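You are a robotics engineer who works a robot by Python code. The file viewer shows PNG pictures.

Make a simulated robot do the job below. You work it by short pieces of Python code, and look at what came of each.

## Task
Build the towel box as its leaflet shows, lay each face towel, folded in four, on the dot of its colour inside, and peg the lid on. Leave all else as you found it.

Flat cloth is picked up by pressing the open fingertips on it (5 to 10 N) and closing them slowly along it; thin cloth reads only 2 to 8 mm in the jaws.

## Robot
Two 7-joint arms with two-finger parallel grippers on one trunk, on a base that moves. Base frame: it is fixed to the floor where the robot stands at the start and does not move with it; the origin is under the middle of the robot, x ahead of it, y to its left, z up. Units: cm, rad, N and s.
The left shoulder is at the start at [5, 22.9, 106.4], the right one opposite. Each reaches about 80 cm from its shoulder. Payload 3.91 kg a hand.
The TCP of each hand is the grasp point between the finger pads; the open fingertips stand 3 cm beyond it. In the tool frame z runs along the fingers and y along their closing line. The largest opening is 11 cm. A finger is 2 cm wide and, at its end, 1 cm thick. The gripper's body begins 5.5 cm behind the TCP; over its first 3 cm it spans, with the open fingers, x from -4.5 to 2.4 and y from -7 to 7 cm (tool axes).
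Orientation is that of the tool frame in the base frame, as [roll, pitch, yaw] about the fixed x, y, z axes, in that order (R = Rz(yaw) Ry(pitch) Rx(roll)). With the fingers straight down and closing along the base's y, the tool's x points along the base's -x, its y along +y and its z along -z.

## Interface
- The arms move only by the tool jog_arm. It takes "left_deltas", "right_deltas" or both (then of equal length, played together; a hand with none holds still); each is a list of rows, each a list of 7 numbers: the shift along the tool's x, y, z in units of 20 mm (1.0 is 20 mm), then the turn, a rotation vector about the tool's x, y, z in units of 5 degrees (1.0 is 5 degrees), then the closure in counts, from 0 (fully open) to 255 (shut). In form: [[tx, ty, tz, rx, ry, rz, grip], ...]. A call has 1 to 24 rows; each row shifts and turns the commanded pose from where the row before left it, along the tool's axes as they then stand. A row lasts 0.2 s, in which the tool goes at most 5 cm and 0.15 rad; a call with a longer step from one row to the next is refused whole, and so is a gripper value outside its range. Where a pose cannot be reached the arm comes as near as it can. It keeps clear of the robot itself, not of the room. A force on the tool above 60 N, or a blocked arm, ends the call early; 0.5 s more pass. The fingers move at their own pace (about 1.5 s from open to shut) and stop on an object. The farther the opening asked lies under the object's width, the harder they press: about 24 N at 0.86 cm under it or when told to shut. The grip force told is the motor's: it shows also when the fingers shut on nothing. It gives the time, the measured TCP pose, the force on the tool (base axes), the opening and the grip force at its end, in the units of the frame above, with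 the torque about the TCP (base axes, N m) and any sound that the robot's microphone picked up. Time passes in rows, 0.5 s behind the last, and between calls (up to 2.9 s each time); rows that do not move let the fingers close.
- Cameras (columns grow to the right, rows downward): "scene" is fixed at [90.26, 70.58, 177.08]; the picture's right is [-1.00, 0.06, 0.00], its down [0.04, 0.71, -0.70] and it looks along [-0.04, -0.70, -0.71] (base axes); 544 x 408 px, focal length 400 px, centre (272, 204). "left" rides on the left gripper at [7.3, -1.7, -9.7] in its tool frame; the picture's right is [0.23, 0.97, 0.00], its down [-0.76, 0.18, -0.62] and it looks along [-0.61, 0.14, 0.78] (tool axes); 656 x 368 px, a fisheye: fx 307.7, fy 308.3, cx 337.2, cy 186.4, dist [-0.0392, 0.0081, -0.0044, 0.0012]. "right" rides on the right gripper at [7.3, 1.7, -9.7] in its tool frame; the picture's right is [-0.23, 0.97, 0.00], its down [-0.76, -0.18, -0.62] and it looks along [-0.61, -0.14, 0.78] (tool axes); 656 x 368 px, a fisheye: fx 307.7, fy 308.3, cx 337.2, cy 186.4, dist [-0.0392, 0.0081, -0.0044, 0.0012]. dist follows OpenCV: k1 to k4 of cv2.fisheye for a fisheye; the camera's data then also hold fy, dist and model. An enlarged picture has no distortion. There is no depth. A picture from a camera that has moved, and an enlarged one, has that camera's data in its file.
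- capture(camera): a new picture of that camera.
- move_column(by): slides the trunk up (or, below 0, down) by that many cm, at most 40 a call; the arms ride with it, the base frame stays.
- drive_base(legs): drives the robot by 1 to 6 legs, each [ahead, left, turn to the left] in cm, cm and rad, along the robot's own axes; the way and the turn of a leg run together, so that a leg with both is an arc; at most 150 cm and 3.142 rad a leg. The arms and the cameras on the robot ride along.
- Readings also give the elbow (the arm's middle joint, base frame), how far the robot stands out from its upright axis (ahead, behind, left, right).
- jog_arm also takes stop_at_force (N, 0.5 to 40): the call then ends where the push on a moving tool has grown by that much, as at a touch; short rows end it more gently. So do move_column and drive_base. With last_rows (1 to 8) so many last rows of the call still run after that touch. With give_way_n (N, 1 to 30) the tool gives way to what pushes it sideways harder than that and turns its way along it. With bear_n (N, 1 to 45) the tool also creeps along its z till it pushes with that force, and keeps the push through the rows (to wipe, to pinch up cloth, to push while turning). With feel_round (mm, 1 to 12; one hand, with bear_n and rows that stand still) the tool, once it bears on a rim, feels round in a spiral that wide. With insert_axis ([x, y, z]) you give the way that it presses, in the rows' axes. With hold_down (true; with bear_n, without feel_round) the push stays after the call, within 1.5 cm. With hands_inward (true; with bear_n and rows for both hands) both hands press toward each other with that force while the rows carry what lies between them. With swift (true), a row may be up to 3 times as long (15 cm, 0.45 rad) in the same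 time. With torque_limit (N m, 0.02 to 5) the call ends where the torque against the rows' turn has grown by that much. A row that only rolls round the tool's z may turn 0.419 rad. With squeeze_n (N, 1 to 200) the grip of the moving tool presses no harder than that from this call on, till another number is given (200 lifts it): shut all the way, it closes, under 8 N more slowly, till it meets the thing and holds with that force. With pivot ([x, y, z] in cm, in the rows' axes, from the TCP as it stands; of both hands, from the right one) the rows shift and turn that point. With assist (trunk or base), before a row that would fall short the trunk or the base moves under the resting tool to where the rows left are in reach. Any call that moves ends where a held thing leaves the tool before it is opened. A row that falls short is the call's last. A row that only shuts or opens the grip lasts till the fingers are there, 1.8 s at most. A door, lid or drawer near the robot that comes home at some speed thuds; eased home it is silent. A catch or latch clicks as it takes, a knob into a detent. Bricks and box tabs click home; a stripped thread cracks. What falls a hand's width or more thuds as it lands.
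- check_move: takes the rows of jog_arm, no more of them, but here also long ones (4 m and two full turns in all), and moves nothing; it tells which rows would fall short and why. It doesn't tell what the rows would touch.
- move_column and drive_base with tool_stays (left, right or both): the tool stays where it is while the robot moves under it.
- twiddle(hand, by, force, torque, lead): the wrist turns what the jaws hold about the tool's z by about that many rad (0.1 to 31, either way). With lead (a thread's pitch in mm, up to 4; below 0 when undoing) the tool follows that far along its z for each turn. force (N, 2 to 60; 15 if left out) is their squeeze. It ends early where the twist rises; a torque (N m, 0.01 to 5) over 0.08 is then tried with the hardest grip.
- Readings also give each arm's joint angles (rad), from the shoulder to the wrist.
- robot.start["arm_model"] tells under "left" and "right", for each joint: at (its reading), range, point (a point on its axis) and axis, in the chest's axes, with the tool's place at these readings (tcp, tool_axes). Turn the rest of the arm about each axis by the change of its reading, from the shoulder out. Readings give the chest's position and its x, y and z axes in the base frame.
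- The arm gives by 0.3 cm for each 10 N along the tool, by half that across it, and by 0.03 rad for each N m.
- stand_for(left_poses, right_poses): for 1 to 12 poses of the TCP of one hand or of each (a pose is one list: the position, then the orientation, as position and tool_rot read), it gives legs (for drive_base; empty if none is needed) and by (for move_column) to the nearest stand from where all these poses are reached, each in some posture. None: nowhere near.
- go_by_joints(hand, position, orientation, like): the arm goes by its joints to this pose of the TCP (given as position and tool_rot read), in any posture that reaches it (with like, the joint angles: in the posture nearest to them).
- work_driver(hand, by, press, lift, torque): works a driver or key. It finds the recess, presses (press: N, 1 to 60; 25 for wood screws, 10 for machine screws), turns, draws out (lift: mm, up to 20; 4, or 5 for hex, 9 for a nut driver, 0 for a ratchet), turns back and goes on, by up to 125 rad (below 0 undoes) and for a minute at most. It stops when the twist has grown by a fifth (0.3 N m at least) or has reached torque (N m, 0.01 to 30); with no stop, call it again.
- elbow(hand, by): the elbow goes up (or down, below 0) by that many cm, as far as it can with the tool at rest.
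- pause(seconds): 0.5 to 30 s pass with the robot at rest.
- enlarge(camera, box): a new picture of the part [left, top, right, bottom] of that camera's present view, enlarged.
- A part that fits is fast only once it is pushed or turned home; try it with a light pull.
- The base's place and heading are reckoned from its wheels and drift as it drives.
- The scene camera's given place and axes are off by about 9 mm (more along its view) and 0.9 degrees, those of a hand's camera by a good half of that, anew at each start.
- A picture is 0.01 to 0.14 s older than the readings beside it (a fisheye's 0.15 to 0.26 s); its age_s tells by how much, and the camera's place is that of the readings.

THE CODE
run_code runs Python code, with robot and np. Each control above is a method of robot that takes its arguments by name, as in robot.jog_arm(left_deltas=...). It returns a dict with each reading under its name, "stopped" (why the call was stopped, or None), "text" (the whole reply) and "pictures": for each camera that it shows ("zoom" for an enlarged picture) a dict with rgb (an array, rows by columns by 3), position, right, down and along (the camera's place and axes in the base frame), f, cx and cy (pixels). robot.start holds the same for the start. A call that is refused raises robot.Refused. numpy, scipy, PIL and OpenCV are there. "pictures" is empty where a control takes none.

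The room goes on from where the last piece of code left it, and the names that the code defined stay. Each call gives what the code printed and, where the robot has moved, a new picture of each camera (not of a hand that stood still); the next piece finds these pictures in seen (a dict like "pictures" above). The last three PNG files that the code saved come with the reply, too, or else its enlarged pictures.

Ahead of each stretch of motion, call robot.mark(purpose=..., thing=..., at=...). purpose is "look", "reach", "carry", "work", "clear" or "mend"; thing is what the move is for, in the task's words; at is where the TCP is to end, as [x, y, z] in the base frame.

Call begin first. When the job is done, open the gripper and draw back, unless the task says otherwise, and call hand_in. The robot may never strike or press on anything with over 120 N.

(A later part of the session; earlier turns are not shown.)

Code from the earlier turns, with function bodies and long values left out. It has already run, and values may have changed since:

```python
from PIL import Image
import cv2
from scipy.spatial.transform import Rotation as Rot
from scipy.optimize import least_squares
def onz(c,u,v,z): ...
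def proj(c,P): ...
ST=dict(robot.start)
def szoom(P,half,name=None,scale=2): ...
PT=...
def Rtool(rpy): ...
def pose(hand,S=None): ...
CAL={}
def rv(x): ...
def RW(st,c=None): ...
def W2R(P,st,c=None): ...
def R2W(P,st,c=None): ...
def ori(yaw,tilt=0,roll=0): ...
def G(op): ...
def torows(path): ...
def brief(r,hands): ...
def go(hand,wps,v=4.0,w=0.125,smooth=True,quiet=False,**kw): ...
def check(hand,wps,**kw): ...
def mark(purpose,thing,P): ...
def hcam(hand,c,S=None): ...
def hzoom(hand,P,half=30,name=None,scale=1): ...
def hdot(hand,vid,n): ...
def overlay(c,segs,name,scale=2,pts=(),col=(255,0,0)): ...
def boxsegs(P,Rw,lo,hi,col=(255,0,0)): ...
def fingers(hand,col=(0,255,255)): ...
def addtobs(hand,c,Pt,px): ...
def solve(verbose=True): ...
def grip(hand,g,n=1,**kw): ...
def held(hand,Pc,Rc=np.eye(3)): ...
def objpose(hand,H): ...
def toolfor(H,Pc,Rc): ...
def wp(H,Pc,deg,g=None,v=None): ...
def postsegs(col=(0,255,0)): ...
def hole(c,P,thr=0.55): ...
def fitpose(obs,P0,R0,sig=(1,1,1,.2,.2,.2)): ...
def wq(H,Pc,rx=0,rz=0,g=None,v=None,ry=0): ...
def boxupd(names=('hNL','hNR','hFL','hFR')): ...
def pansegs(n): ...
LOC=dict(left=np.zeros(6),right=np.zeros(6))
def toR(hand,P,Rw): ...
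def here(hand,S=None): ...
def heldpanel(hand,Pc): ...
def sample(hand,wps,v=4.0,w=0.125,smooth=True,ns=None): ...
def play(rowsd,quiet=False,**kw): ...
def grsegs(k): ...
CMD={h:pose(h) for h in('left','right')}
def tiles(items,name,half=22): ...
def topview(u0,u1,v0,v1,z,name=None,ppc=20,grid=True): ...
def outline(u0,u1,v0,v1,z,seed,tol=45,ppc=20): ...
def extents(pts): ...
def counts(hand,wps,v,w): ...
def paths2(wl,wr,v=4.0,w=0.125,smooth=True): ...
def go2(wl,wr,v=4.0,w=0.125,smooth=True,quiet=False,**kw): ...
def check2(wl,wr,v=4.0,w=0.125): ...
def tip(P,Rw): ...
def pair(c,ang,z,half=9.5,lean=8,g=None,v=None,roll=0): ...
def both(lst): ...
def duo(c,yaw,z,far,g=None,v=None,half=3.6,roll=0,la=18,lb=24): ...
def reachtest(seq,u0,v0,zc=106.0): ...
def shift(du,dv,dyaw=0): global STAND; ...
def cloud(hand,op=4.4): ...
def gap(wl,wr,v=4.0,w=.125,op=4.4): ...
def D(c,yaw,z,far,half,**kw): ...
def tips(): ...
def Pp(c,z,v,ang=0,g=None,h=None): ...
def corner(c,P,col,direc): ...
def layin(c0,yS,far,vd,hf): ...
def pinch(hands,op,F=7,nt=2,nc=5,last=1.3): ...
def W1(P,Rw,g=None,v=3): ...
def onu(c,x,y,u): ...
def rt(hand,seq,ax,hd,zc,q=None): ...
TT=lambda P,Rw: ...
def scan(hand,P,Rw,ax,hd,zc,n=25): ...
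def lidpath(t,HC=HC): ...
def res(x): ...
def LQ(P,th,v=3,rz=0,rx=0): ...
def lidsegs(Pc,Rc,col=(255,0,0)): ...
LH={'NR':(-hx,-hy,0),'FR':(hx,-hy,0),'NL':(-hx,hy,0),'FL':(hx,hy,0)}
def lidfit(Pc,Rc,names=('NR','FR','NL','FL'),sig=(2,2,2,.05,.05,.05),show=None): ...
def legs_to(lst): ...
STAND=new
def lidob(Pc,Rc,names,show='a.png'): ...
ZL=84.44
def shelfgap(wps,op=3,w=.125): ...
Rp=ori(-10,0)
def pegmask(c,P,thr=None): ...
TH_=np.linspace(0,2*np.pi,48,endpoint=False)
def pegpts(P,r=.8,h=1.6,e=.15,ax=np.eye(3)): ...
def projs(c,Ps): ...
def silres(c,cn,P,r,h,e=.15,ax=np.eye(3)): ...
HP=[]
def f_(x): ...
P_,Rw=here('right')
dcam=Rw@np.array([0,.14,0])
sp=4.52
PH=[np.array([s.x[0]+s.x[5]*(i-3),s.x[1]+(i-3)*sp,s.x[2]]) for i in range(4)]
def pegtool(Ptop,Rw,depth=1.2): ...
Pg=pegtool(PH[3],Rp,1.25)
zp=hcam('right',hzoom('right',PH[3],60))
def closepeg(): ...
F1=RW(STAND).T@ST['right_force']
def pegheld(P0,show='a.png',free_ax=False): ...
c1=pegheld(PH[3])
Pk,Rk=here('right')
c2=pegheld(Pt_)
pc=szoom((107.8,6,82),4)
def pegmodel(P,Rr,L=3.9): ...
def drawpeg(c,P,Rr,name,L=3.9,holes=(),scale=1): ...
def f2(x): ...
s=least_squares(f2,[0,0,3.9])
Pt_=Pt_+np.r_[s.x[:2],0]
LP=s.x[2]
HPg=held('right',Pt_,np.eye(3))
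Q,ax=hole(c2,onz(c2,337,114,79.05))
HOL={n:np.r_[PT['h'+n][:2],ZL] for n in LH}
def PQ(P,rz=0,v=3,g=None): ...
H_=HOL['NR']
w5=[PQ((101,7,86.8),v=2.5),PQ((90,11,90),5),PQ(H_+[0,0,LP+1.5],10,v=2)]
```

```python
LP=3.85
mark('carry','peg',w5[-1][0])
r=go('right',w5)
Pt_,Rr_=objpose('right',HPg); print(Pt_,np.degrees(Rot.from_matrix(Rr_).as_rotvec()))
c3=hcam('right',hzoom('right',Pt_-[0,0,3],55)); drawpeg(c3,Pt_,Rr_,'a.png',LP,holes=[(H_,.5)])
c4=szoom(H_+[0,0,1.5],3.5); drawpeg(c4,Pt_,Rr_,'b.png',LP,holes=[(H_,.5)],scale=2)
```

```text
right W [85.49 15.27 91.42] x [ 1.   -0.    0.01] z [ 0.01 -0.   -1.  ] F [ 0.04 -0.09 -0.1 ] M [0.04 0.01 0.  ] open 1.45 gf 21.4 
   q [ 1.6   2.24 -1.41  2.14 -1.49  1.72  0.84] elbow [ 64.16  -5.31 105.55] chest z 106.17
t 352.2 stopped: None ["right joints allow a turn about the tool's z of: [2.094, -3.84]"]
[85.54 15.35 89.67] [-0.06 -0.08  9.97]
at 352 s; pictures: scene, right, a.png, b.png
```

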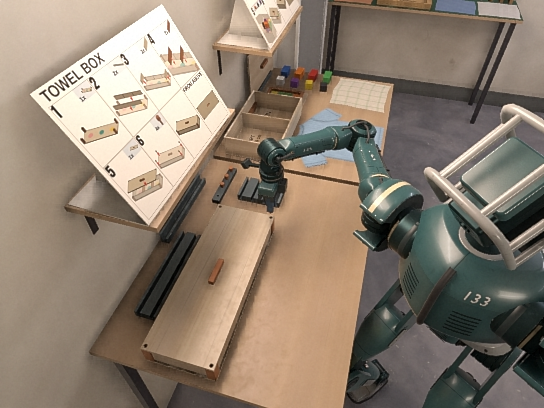

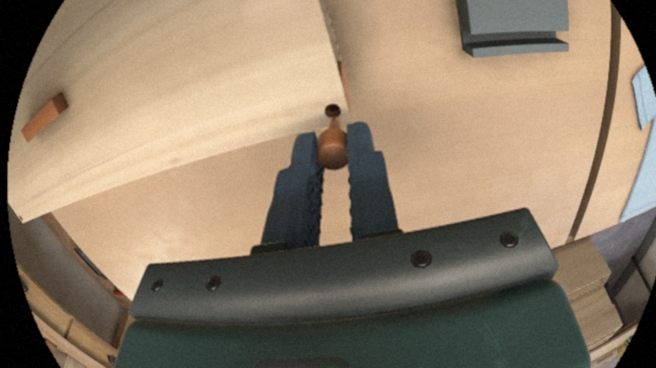

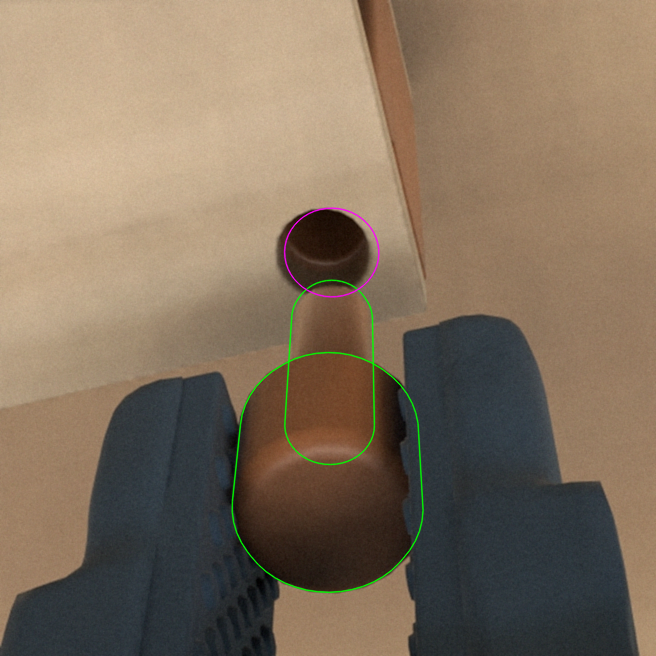

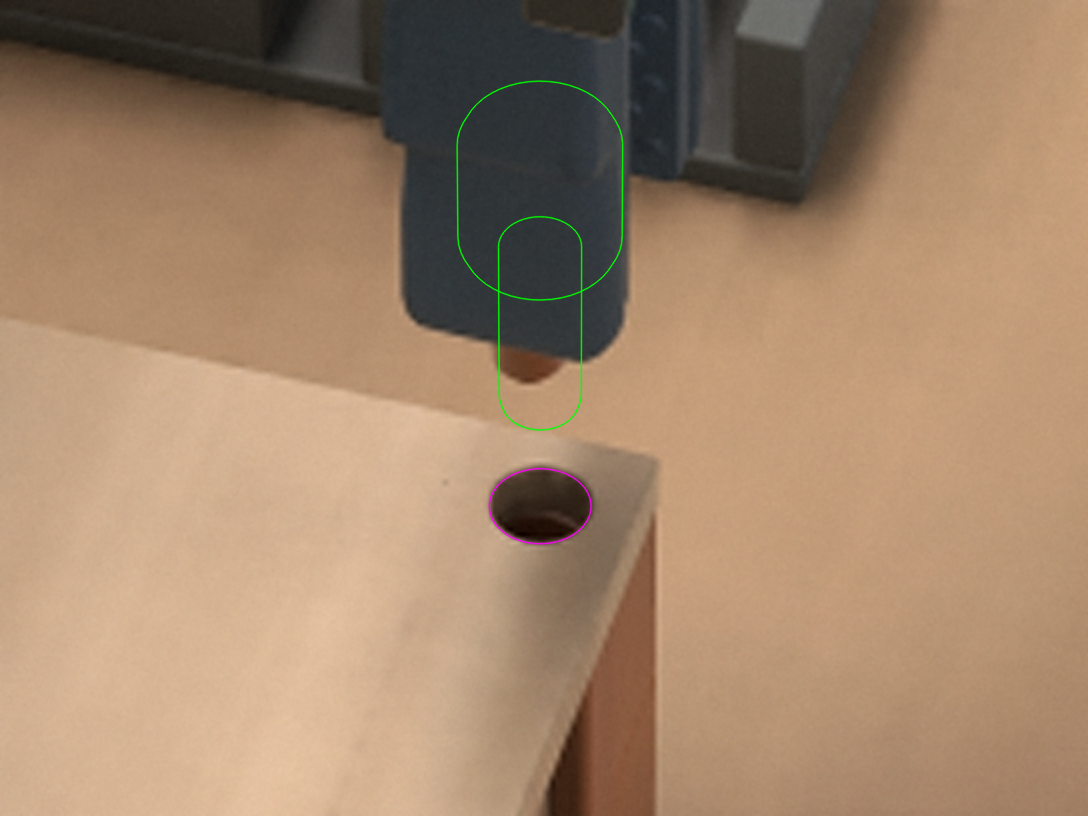

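```python
def f3(x):
    d=x[:3]; L=x[3]
    a=(proj(c3,H_-d)-[323.5,252])/95
    s_=projs(c4,pegmodel(Pt_+d,Rr_,L)[1])*2; j=s_[:,1].argmax(); b=np.array([s_[-48:,0].mean()-528,s_[j,1]-383])/100
    return np.r_[a/.02,b/.03,(L-3.75)/.12]
s=least_squares(f3,[0,0,0,3.75]); print(s.x,s.fun)
```

```text
[ 0.15 -0.13  0.43  3.79] [ 0.15  0.14  0.26 -0.12  0.33]
at 352 s; pictures: none, as the robot has not moved
```

```python
LOC['right'][:3]+=RW(STAND)@s.x[:3]; LP=3.8; CMD['right']=pose('right')
def Fw(): return RW(STAND).T@ST['right_force']
def pegst(): 
    P,_=objpose('right',HPg); print('peg top - hole',(P-H_).round(2),'dF',(Fw()-F1).round(1),[l for l in r['text'].split('\n') if 'sound' in l.lower() or 'click' in l.lower() or 'hear' in l.lower()])
F1=Fw()
mark('work','peg',PQ(H_+[0,0,1.56],10)[0])
r=go('right',[PQ(H_+[0,0,LP+.4],10,v=.8),PQ(H_+[0,0,1.56],10,v=.35)],stop_at_force=4)
pegst()
Pt_,Rr_=objpose('right',HPg)
c3=hcam('right',hzoom('right',Pt_-[0,0,1.5],55)); drawpeg(c3,Pt_,Rr_,'a.png',LP,holes=[(H_,.5)])
c4=szoom(H_+[0,0,1],3.5,'b.png')
```

```text
right W [85.54 15.28 87.95] x [ 1.   -0.    0.01] z [ 0.01 -0.   -1.  ] F [ 0.07 -0.19  0.5 ] M [0.04 0.01 0.  ] open 1.45 gf 20.7 
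   q [ 1.57  2.25 -1.54  2.16 -1.56  1.59  0.84] elbow [ 63.88  -5.43 105.75] chest z 106.18
t 355.5 stopped: stopped in row 12 (right hand): the force on the tool changed by as much as was asked; the commanded pose now lies on the row's line, as far along as the tool got ["right joints allow a turn about the tool's z of: [2.094, -3.84]", "stopped in row 12 (right hand): the force on the tool changed by as much as was asked; the commanded pose now lies on the row's line, as far along as the tool got"]
peg top - hole [ 0.05 -0.01  1.76] dF [ 0.  -0.1  0.6] []
at 355 s; pictures: scene, right, a.png, b.png
```

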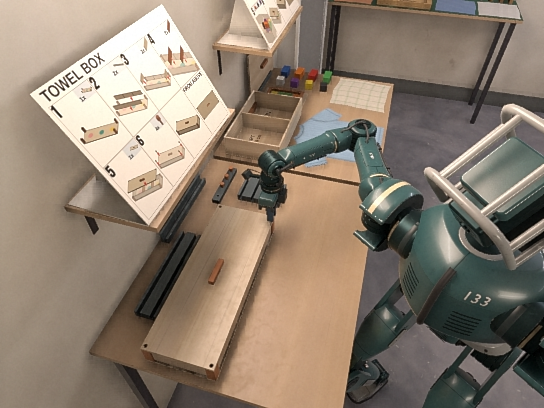

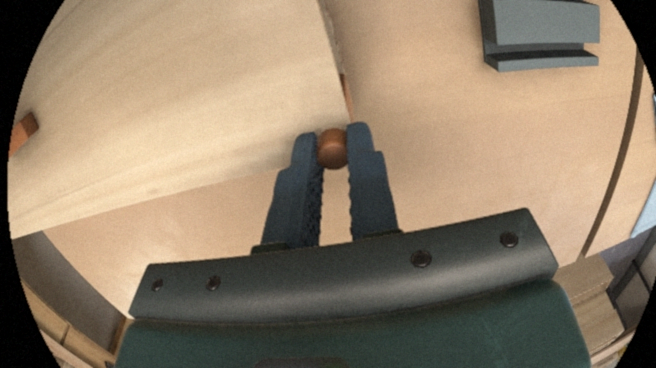

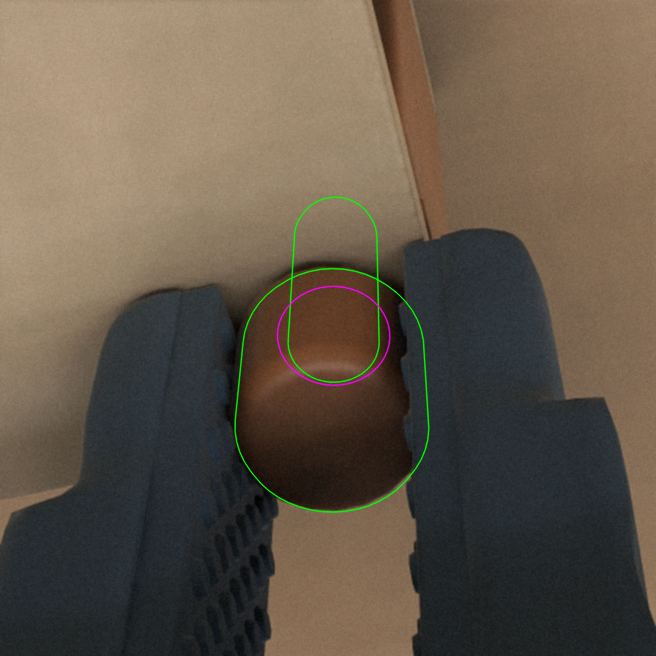

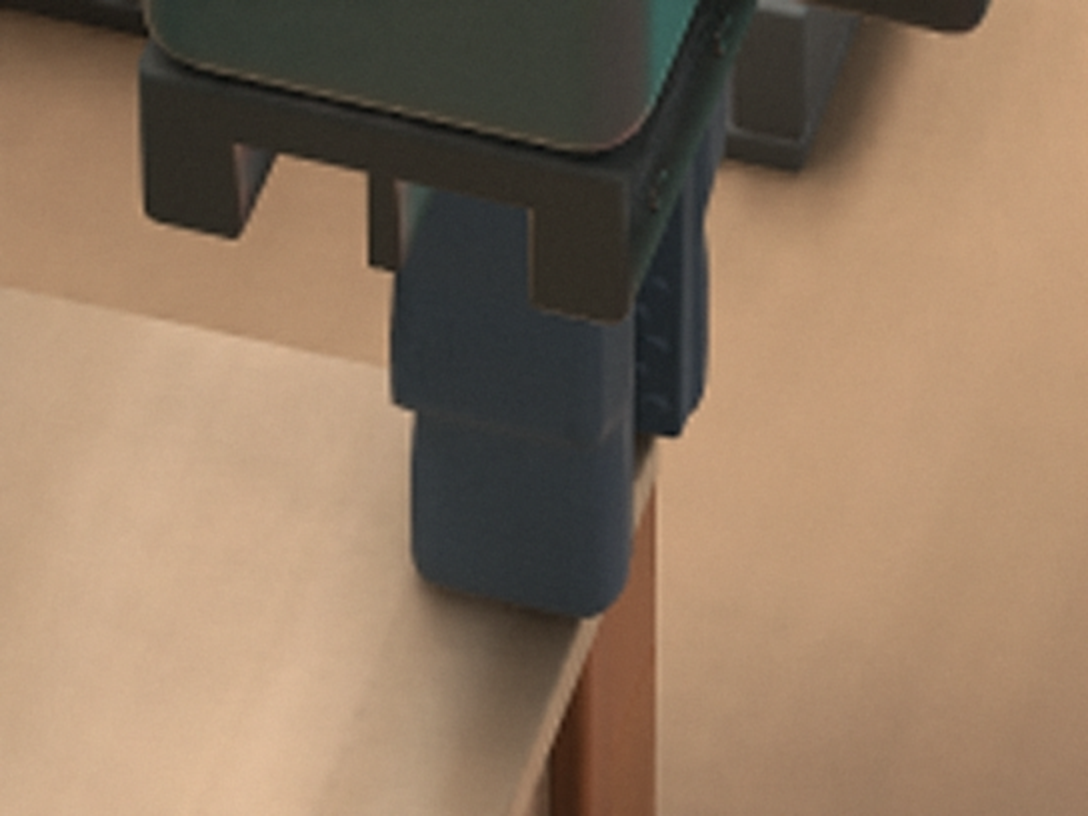

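```python
print(r['text'][:300])
P_,Rw=here('right')
r=go('right',[(P_-[0,0,.85],Rw,None,.17)],stop_at_force=20,smooth=False)
pegst(); print([l for l in r['text'].split('\n') if not l.startswith(('left','right','trunk','chest','robot','stands'))])
Pt_,Rr_=objpose('right',HPg)
c3=hcam('right',hzoom('right',Pt_-[0,0,1.5],55)); drawpeg(c3,Pt_,Rr_,'a.png',LP,holes=[(H_,.5)])
```

```text
clock: 355.5
left_position: [54.23, 58.0, 96.45]
left_tool_rot: [3.135, -0.202, -0.836]
left_force: [-0.6, 0.3, 0.4]
left_moment: [-0.01, -0.07, 0.01]
left_opening: 3.6
left_grip_force: 0.0
left_joint angles: [1.667, 1.358, -1.295, 2.389, -1.208, 1.616, -0.326]
left_elbow: [25.28, 73.09, 107.5]
righ
right W [85.56 15.29 87.95] x [ 1.   -0.    0.01] z [ 0.01 -0.   -1.  ] F [ 0.49 -0.45  3.4 ] M [ 0.07  0.01 -0.01] open 1.45 gf 21.1 
   q [ 1.57  2.25 -1.54  2.16 -1.56  1.58  0.84] elbow [ 63.78  -5.47 105.83] chest z 106.16
t 357.2 stopped: stopped in row 5 (right hand): the force on the tool changed by as much as was asked; the commanded pose now lies on the row's line, as far along as the tool got ["right joints allow a turn about the tool's z of: [2.094, -3.84]", "stopped in row 5 (right hand): the force on the tool changed by as much as was asked; the commanded pose now lies on the row's line, as far along as the tool got"]
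peg top - hole [ 0.07 -0.    1.76] dF [ 0.5 -0.4  3.5] []
['clock: 357.2', "stopped in row 5 (right hand): the force on the tool changed by as much as was asked; the commanded pose now lies on the row's line, as far along as the tool got"]
at 357 s; pictures: scene, a.png
```

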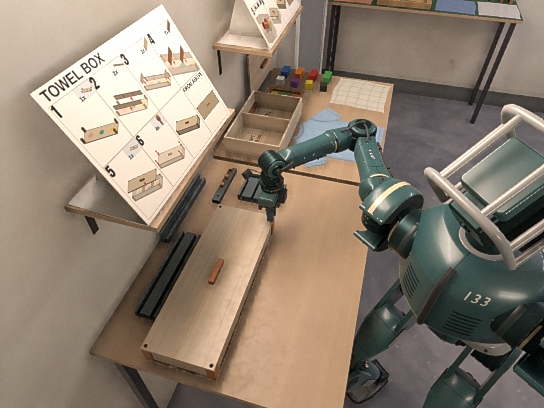

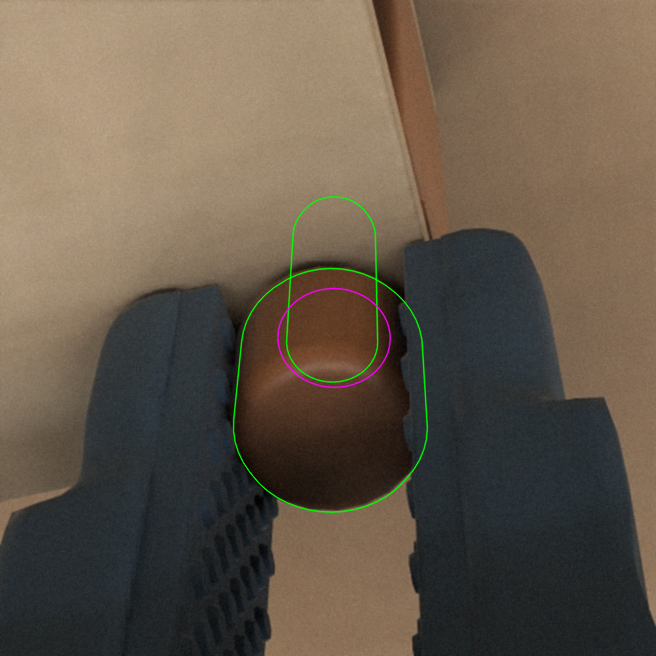

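```python
P_,Rw=here('right')
r=go('right',[(P_+[0,0,.25],Rw,None,.12)],smooth=False)
pegst(); print([l for l in r['text'].split('\n') if not l.startswith(('left','right','trunk','chest','robot','stands'))])
Pt_,Rr_=objpose('right',HPg)
c3=hcam('right',hzoom('right',Pt_-[0,0,1.5],55)); drawpeg(c3,Pt_,Rr_,'a.png',LP,holes=[(H_,.5)])
c4=szoom(H_+[0,0,1],3.5,'b.png')
```

```text
right W [85.55 15.27 88.06] x [ 1.   -0.    0.01] z [ 0.01 -0.   -1.  ] F [-0.04  0.09 -0.2 ] M [0.02 0.01 0.01] open 1.45 gf 21.2 
   q [ 1.57  2.25 -1.54  2.16 -1.56  1.59  0.84] elbow [ 63.89  -5.41 105.82] chest z 106.18
t 358.0 stopped: None ["right joints allow a turn about the tool's z of: [2.094, -3.84]"]
peg top - hole [ 0.05 -0.02  1.87] dF [-0.1  0.2 -0.1] []
['clock: 358.0']
at 358 s; pictures: scene, a.png, b.png
```

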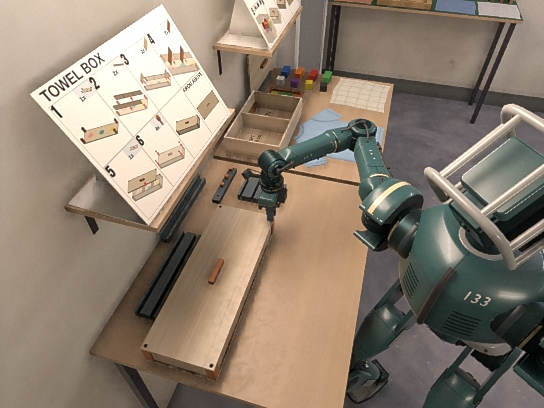

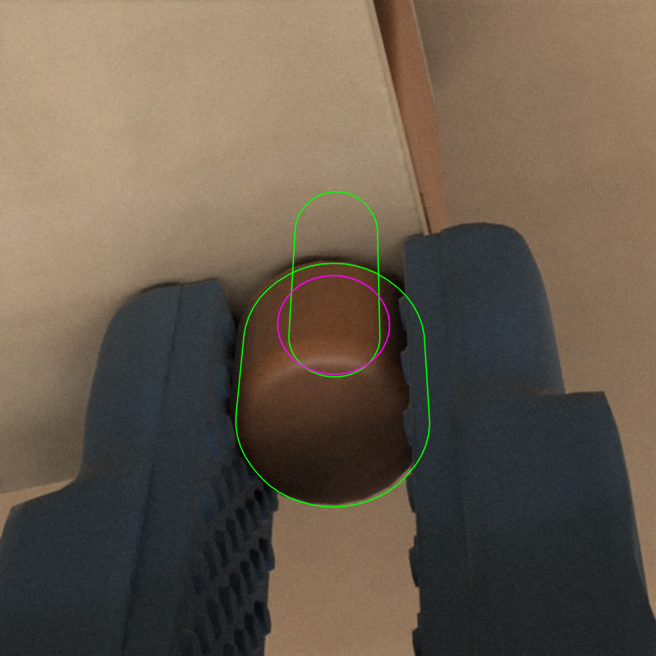

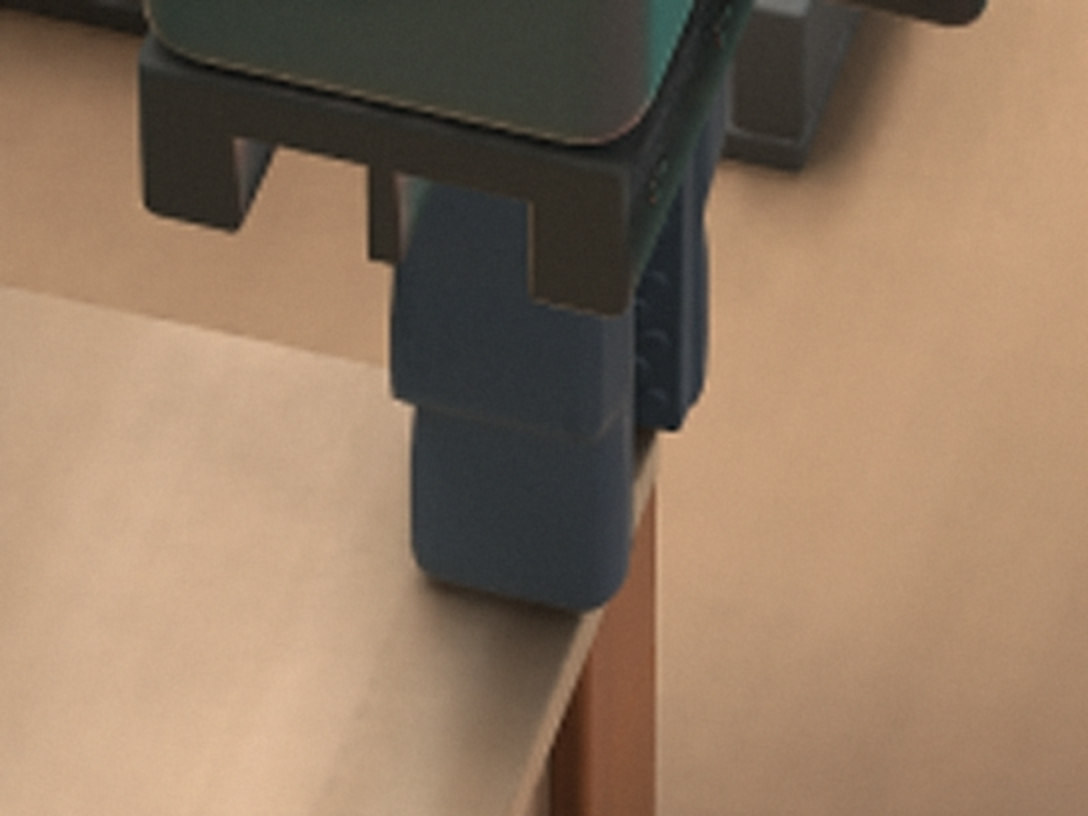

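```python
P_,Rw=here('right')
r=go('right',[(P_-[0,0,1.35],Rw,None,.2)],stop_at_force=35,smooth=False)
pegst(); print([l for l in r['text'].split('\n') if not l.startswith(('left','right','trunk','chest','robot','stands'))])
Pt_,Rr_=objpose('right',HPg)
c3=hcam('right',hzoom('right',Pt_-[0,0,1.5],55)); drawpeg(c3,Pt_,Rr_,'a.png',LP,holes=[(H_,.5)])
c4=szoom(H_+[0,0,1],3.5); overlay(c4,fingers('right'),'b.png')
```

```text
right W [85.52 15.29 87.9 ] x [ 1.   -0.    0.01] z [ 0.01  0.   -1.  ] F [-0.41 -3.43 32.2 ] M [0.1  0.21 0.07] open 1.45 gf 21.4 
   q [ 1.56  2.25 -1.55  2.15 -1.56  1.57  0.83] elbow [ 63.88  -5.42 105.92] chest z 106.2
t 359.9 stopped: None ["right joints allow a turn about the tool's z of: [2.094, -3.84]"]
peg top - hole [0.03 0.01 1.71] dF [-0.4 -3.3 32.3] []
['clock: 359.9']
at 360 s; pictures: scene, a.png, b.png
```

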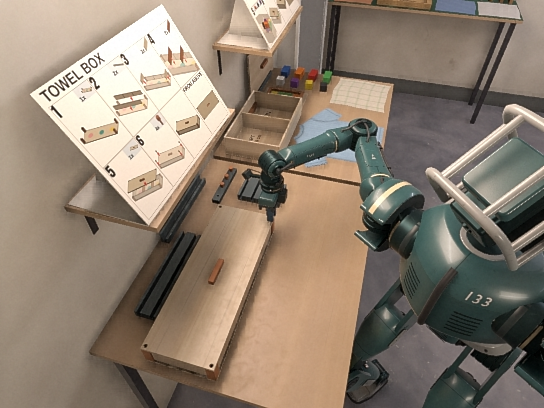

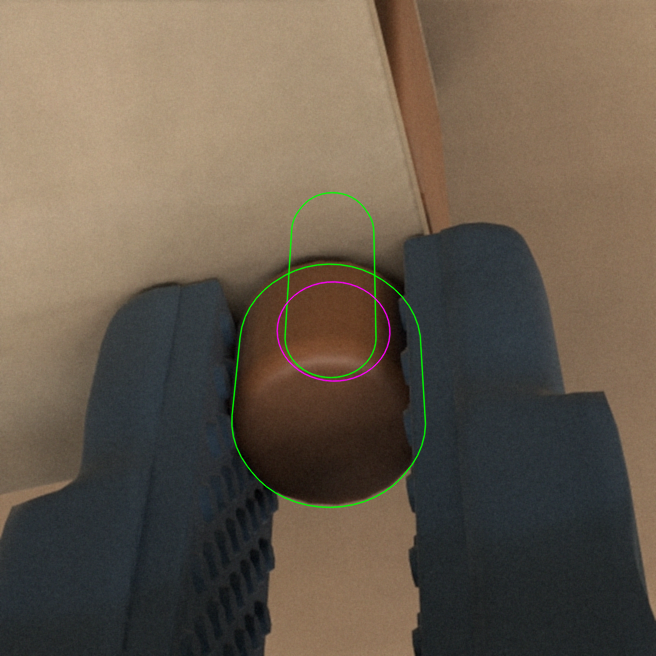

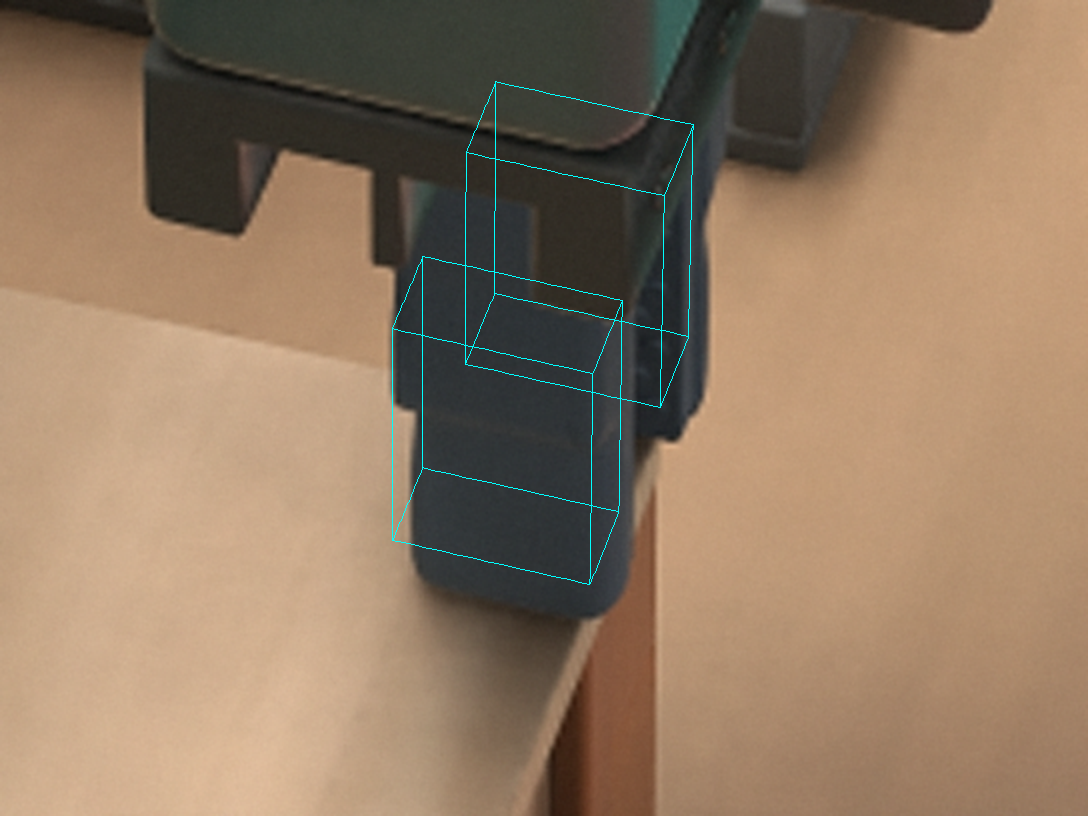

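```python
P_,Rw=here('right')
mark('mend','peg',P_+[0,0,.8])
r=go('right',[(P_+[0,0,.05],Rw,None,.5),(P_+[0,0,.06],Rw,G(2.3),.5),(P_+[0,0,.07],Rw,None,.5),(P_+[0,0,.85],Rw,None,.4)],smooth=False)
c3=hcam('right',hzoom('right',Pt_-[0,0,1.5],55)); overlay(c3,fingers('right'),'a.png',1)
c4=szoom(H_+[0,0,1],3.5); overlay(c4,fingers('right'),'b.png')
```

```text
right W [85.51 15.36 88.73] x [ 1.   -0.    0.01] z [ 0.01  0.   -1.  ] F [-0.09 -0.04 -0.2 ] M [ 0.04 -0.01  0.  ] open 2.26 gf 0.1 
   q [ 1.55  2.26 -1.51  2.16 -1.54  1.59  0.84] elbow [ 63.8   -5.47 106.13] chest z 106.19
t 361.9 stopped: None ["right joints allow a turn about the tool's z of: [2.094, -3.84]"]
at 362 s; pictures: scene, right, a.png, b.png
```

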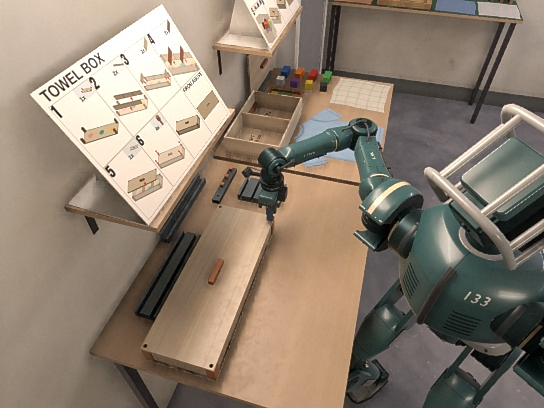

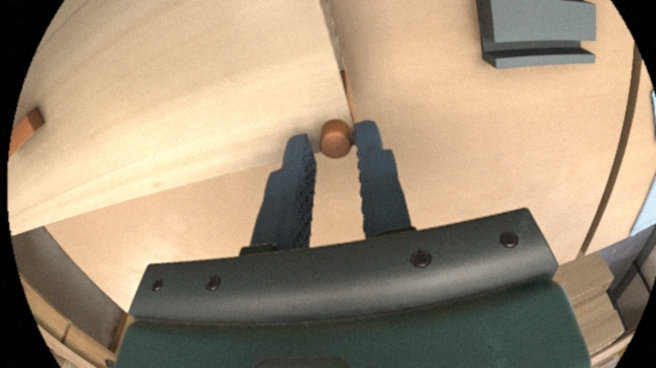

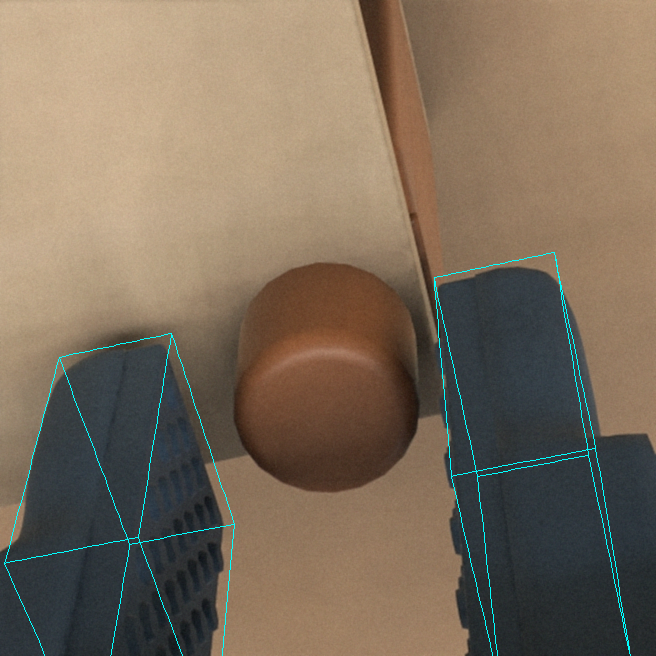

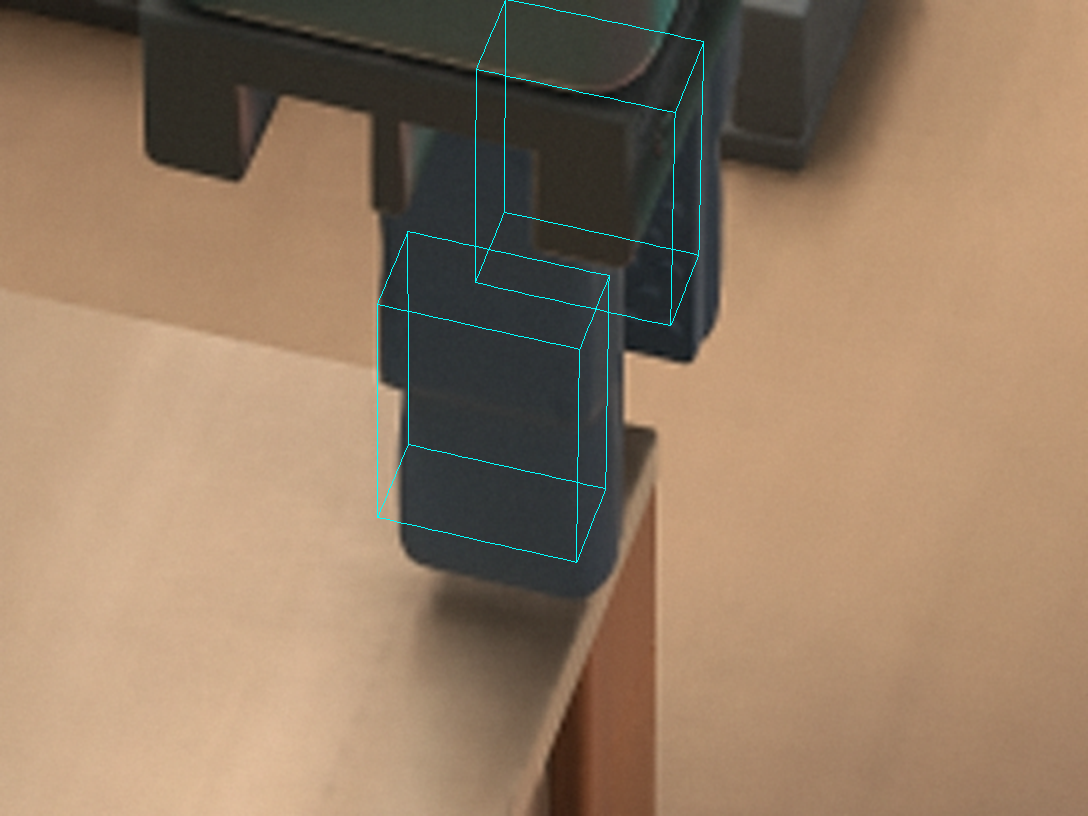

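```python
def fithead(c,ext,P0,sig=(1,1,1),r_=.79,h=1.56):
    def f(x):
        h_=projs(c,pegpts(P0+x,r_,h,.15)); m=[h_[:,1].min(),h_[:,1].max(),h_[:,0].min(),h_[:,0].max()]
        return np.r_[[(a-b)/.7 for a,b in zip(m,ext) if b is not None],x/np.array(sig)]
    s=least_squares(f,np.zeros(3)); return P0+s.x,s.fun[:-3].round(1)
print('before',Pt_-H_)
for sg in((1,1,1),(.02,.05,1)):
    P,e=fithead(c3,(262,492,234,420),Pt_,sg); print(P-H_,e)
```

```text
before [0.03 0.01 1.71]
[ 0.09 -0.01  1.69] [-0.8  0.8  1.  -1. ]
[0.05 0.01 1.61] [ 0.2  0.1  1.8 -1.7]
at 362 s; pictures: none, as the robot has not moved
```

```python
P_,Rw=here('right'); P0=P_+[.05,-.08,0]
mark('work','peg',P0-[0,0,.2])
r=go('right',[(P0,Rw,G(1.8),.5),(P0,Rw,255,.5),(P0,Rw,255,.5),(P0,Rw,255,.5)],smooth=False)
F1=Fw(); P0,Rw=here('right')
r=go('right',[(P0-[0,0,1.0],Rw,None,.17)],stop_at_force=20,smooth=False)
print('sank',(P0-here('right')[0]).round(2),Fw()-F1,[l for l in r['text'].split('\n') if not l.startswith(('left','right','trunk','chest','robot','stands'))])
c3=hcam('right',hzoom('right',Pt_-[0,0,1.5],55)); overlay(c3,[],'a.png',1)
c4=szoom(H_+[0,0,1],3.5); overlay(c4,[],'b.png')
```

```text
right W [85.52 15.3  88.64] x [ 1.   -0.    0.01] z [ 0.01  0.   -1.  ] F [ 0.04 -0.09 -0.1 ] M [0.03 0.   0.  ] open 1.42 gf 24.2 
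   q [ 1.55  2.26 -1.51  2.16 -1.54  1.59  0.84] elbow [ 63.7   -5.49 106.22] chest z 106.19
t 363.3 stopped: None ["right joints allow a turn about the tool's z of: [2.094, -3.84]"]
right W [85.52 15.29 88.25] x [ 1.   -0.    0.01] z [ 0.01  0.   -1.  ] F [-0.22 -1.67 16.8 ] M [-0.02 -0.04 -0.01] open 1.45 gf 23.7 
   q [ 1.57  2.26 -1.53  2.16 -1.56  1.58  0.84] elbow [ 63.67  -5.47 105.82] chest z 106.21
t 365.1 stopped: None ["right joints allow a turn about the tool's z of: [2.094, -3.84]"]
sank [0.01 0.01 0.39] [-0.26 -1.58 16.9 ] ['clock: 365.1']
at 365 s; pictures: scene, right, a.png, b.png
```

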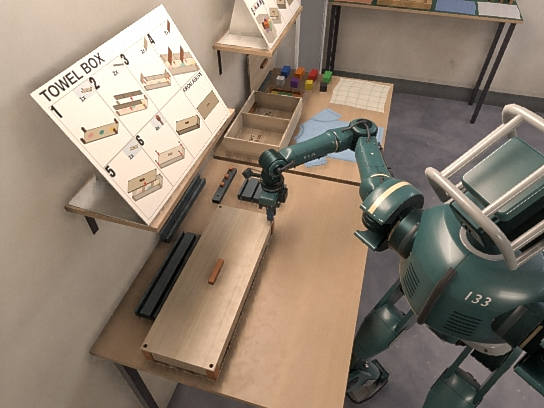

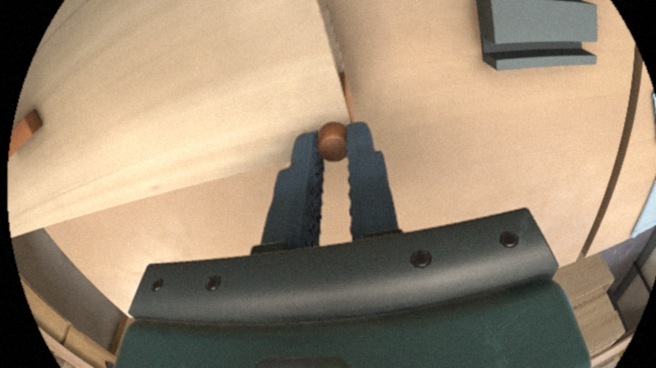

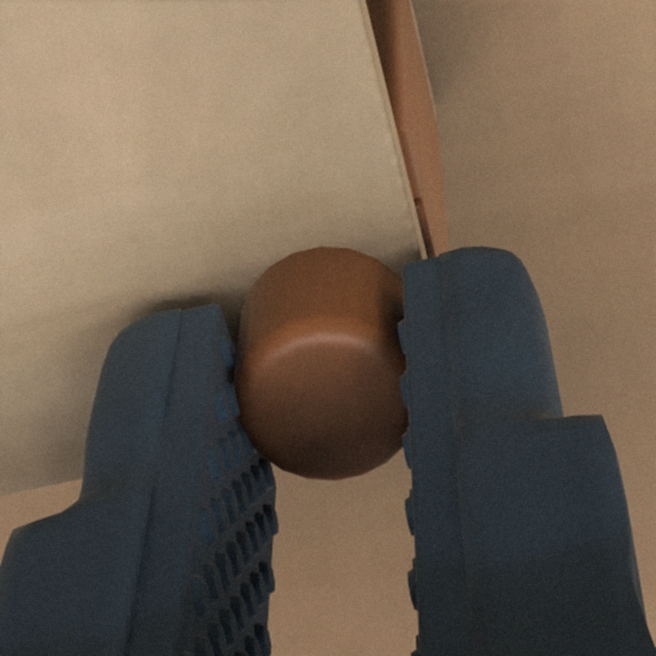

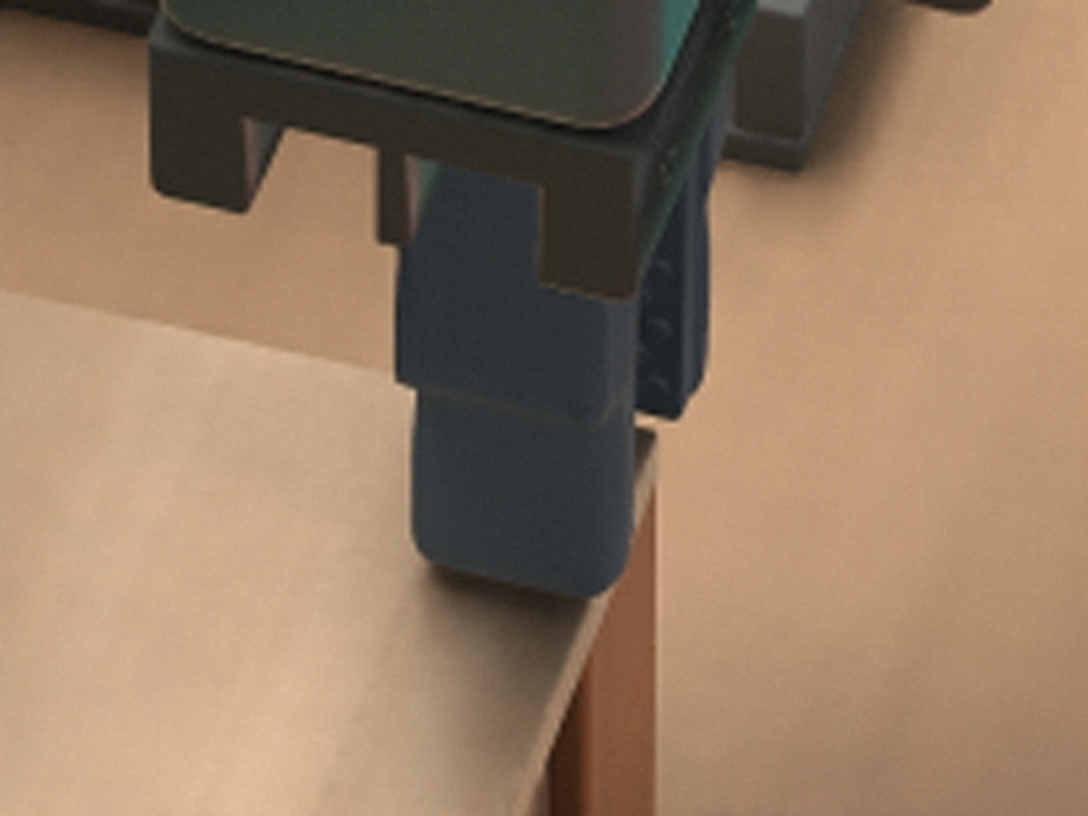

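```python
for sg in((1,1,1),(.02,.05,1)):
    P,e=fithead(c3,(246,479,235,None),Pt_,sg); print(P-H_,e)
print(r['text'])
```

```text
[0.07 0.03 1.36] [-0.  0.  0.]
[0.04 0.04 1.3 ] [ 0.8 -0.6  0.1]
clock: 365.1
left_position: [54.16, 58.02, 96.41]
left_tool_rot: [3.134, -0.204, -0.836]
left_force: [-0.7, 0.3, 0.3]
left_moment: [-0.02, -0.09, 0.01]
left_opening: 3.6
left_grip_force: 0.0
left_joint angles: [1.665, 1.358, -1.297, 2.389, -1.21, 1.614, -0.326]
left_elbow: [25.3, 73.1, 107.59]
right_position: [85.35, -14.22, 88.29]
right_tool_rot: [-3.137, -0.016, -0.367]
right_force: [-0.8, -1.5, 16.8]
right_moment: [-0.03, -0.03, -0.01]
right_opening: 1.45
right_grip_force: 23.7
right_joint angles: [1.567, 2.258, -1.534, 2.161, -1.559, 1.585, 0.838]
right_elbow: [57.49, -26.08, 106.29]
right joints allow a turn about the tool's z of: [2.094, -3.84]
trunk travel left (down, up): [-28.2, 22.1]
robot x, y, heading: [42.29, 21.31, 0.57]
stands out: [35.0, 30.0, 59.0, 63.0]
chest position: [42.49, 21.55, 106.21]
chest axes: [[0.842, 0.5395, 0.0006], [-0.5395, 0.842, -0.0015], [-0.0013, 0.0009, 1.0]]
at 365 s; pictures: none, as the robot has not moved
```

```python
P1,Rw=here('right')
r=play({'right':[[0,0,.11,0,0,0,255],[0,0,.11,0,0,0,255]]})
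print('sank',(P1-here('right')[0]).round(2),Fw()-F1,[l for l in r['text'].split('\n') if not l.startswith(('left','right','trunk','chest','robot','stands'))])
c3=hcam('right',hzoom('right',Pt_-[0,0,1.5],55)); overlay(c3,[],'a.png',1)
```

```text
right W [85.52 15.29 87.95] x [ 1.   -0.    0.02] z [ 0.02  0.   -1.  ] F [-0.66 -1.94 19.3 ] M [ 0.09  0.08 -0.01] open 1.45 gf 24.0 
   q [ 1.57  2.26 -1.54  2.16 -1.56  1.57  0.84] elbow [ 63.67  -5.5  105.93] chest z 106.21
t 366.0 stopped: None ["right joints allow a turn about the tool's z of: [2.094, -3.84]"]
sank [-0.   0.   0.3] [-0.69 -1.85 19.4 ] ['clock: 366.0']
at 366 s; pictures: scene, right, a.png
```

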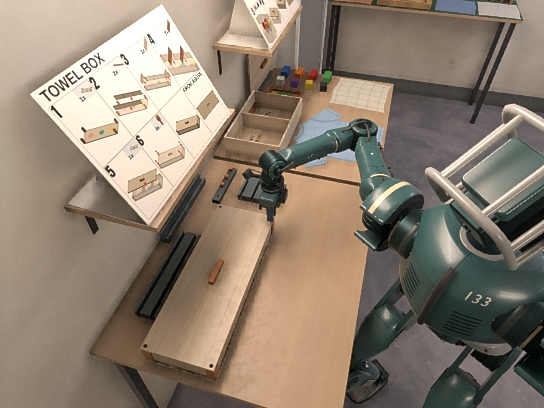

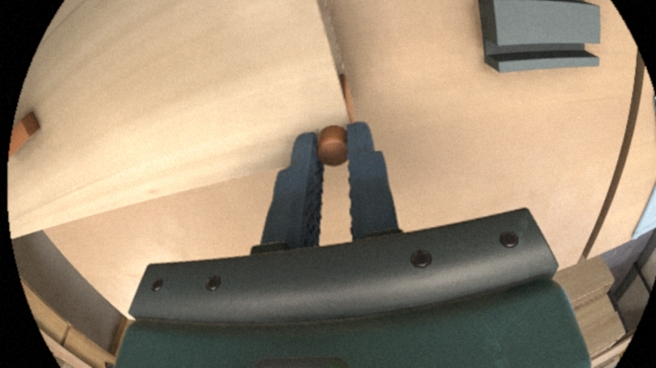

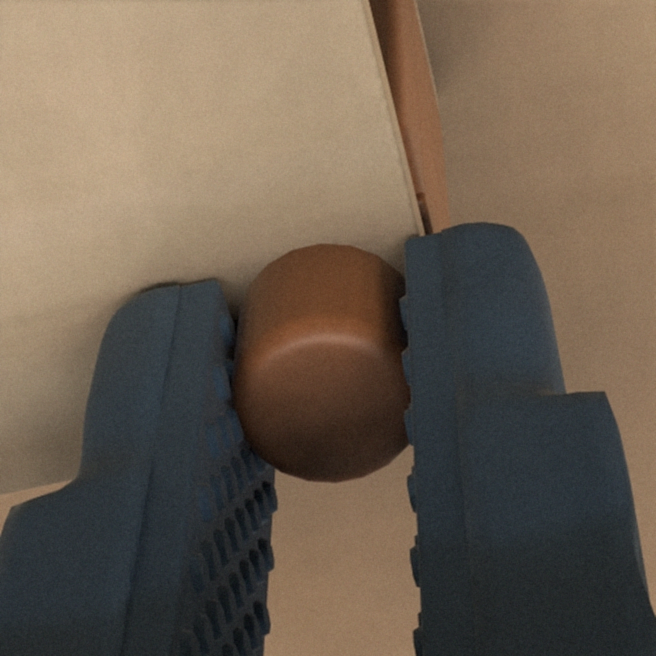

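```python
for sg in((1,1,1),(.02,.05,1)):
    P,e=fithead(c3,(243,482,232,None),Pt_,sg); print(P-H_,e)
P1,Rw=here('right')
r=go('right',[(P1+[0,0,.0],Rw,None,.5),(P1+[0,0,.2],Rw,None,.1)],smooth=False)
print('rose',(here('right')[0]-P1).round(2),Fw()-F1,[l for l in r['text'].split('\n') if not l.startswith(('left','right','trunk','chest','robot','stands'))])
c3=hcam('right',hzoom('right',Pt_-[0,0,1.5],55)); overlay(c3,[],'a.png',1)
```

```text
[0.1  0.01 1.45] [-0.  0.  0.]
[0.05 0.03 1.37] [ 1.3 -1.   0.1]
right W [85.53 15.29 88.06] x [ 1.   -0.    0.01] z [ 0.01  0.   -1.  ] F [ 0.13 -0.06  0.  ] M [0.03 0.01 0.  ] open 1.45 gf 23.9 
   q [ 1.56  2.26 -1.53  2.16 -1.56  1.58  0.84] elbow [ 63.67  -5.5  105.93] chest z 106.21
t 367.0 stopped: None ["right joints allow a turn about the tool's z of: [2.094, -3.84]"]
rose [0.01 0.   0.11] [0.09 0.04 0.1 ] ['clock: 367.0']
at 367 s; pictures: scene, a.png
```

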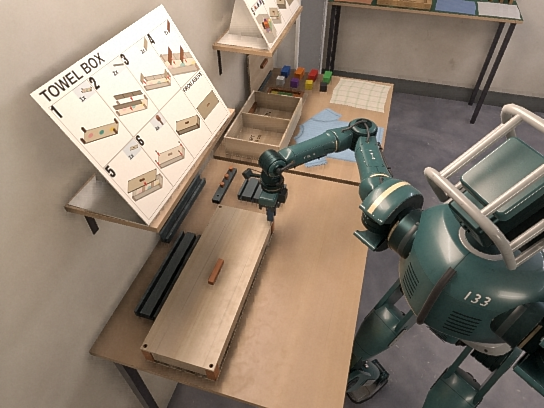

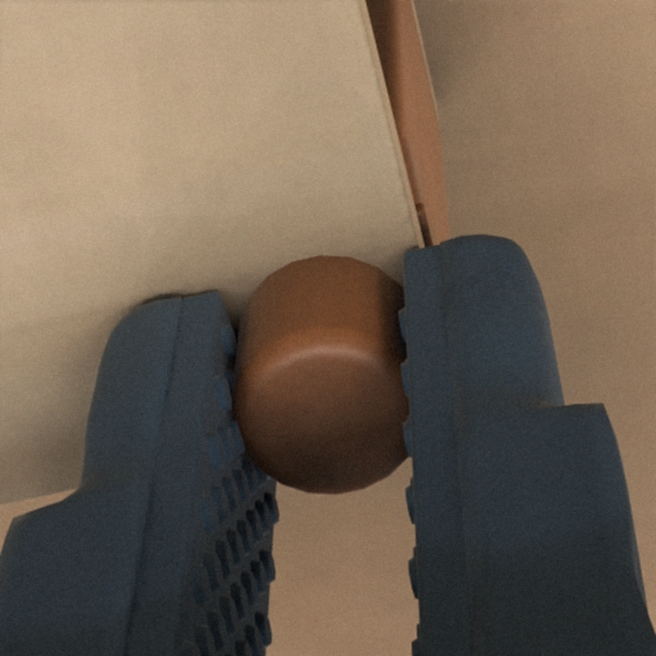

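```python
P1,Rw=here('right')
mark('clear','peg',P1+[0,0,2.1])
r=go('right',[(P1-[0,0,.1],Rw,G(2.3),.5),(P1-[0,0,.1],Rw,None,.5),(P1+[0,0,2.1],Rw,None,.9)],smooth=False)
CAL['cam']['right'][:3]+=[.38,.09,-.73]; LOC['right'][:3]=RW(STAND)@np.array([-.08,-.04,-.07]); LP=4.05
Ph=H_+[0,0,1.58]
c3=hcam('right',hzoom('right',Ph-[0,0,1],45)); drawpeg(c3,Ph,np.eye(3),'a.png',1.6)
c4=szoom(H_+[0,0,1],2.6); drawpeg(c4,Ph,np.eye(3),'b.png',1.6,scale=2)
```

```text
right W [85.49 15.26 90.1 ] x [ 1.   -0.    0.01] z [ 0.01  0.   -1.  ] F [-0.09 -0.04 -0.1 ] M [ 0.03 -0.01  0.  ] open 2.26 gf 0.1 
   q [ 1.55  2.26 -1.46  2.16 -1.51  1.63  0.84] elbow [ 63.68  -5.48 106.24] chest z 106.22
t 368.5 stopped: None ["right joints allow a turn about the tool's z of: [2.094, -3.84]"]
at 368 s; pictures: scene, right, a.png, b.png
```

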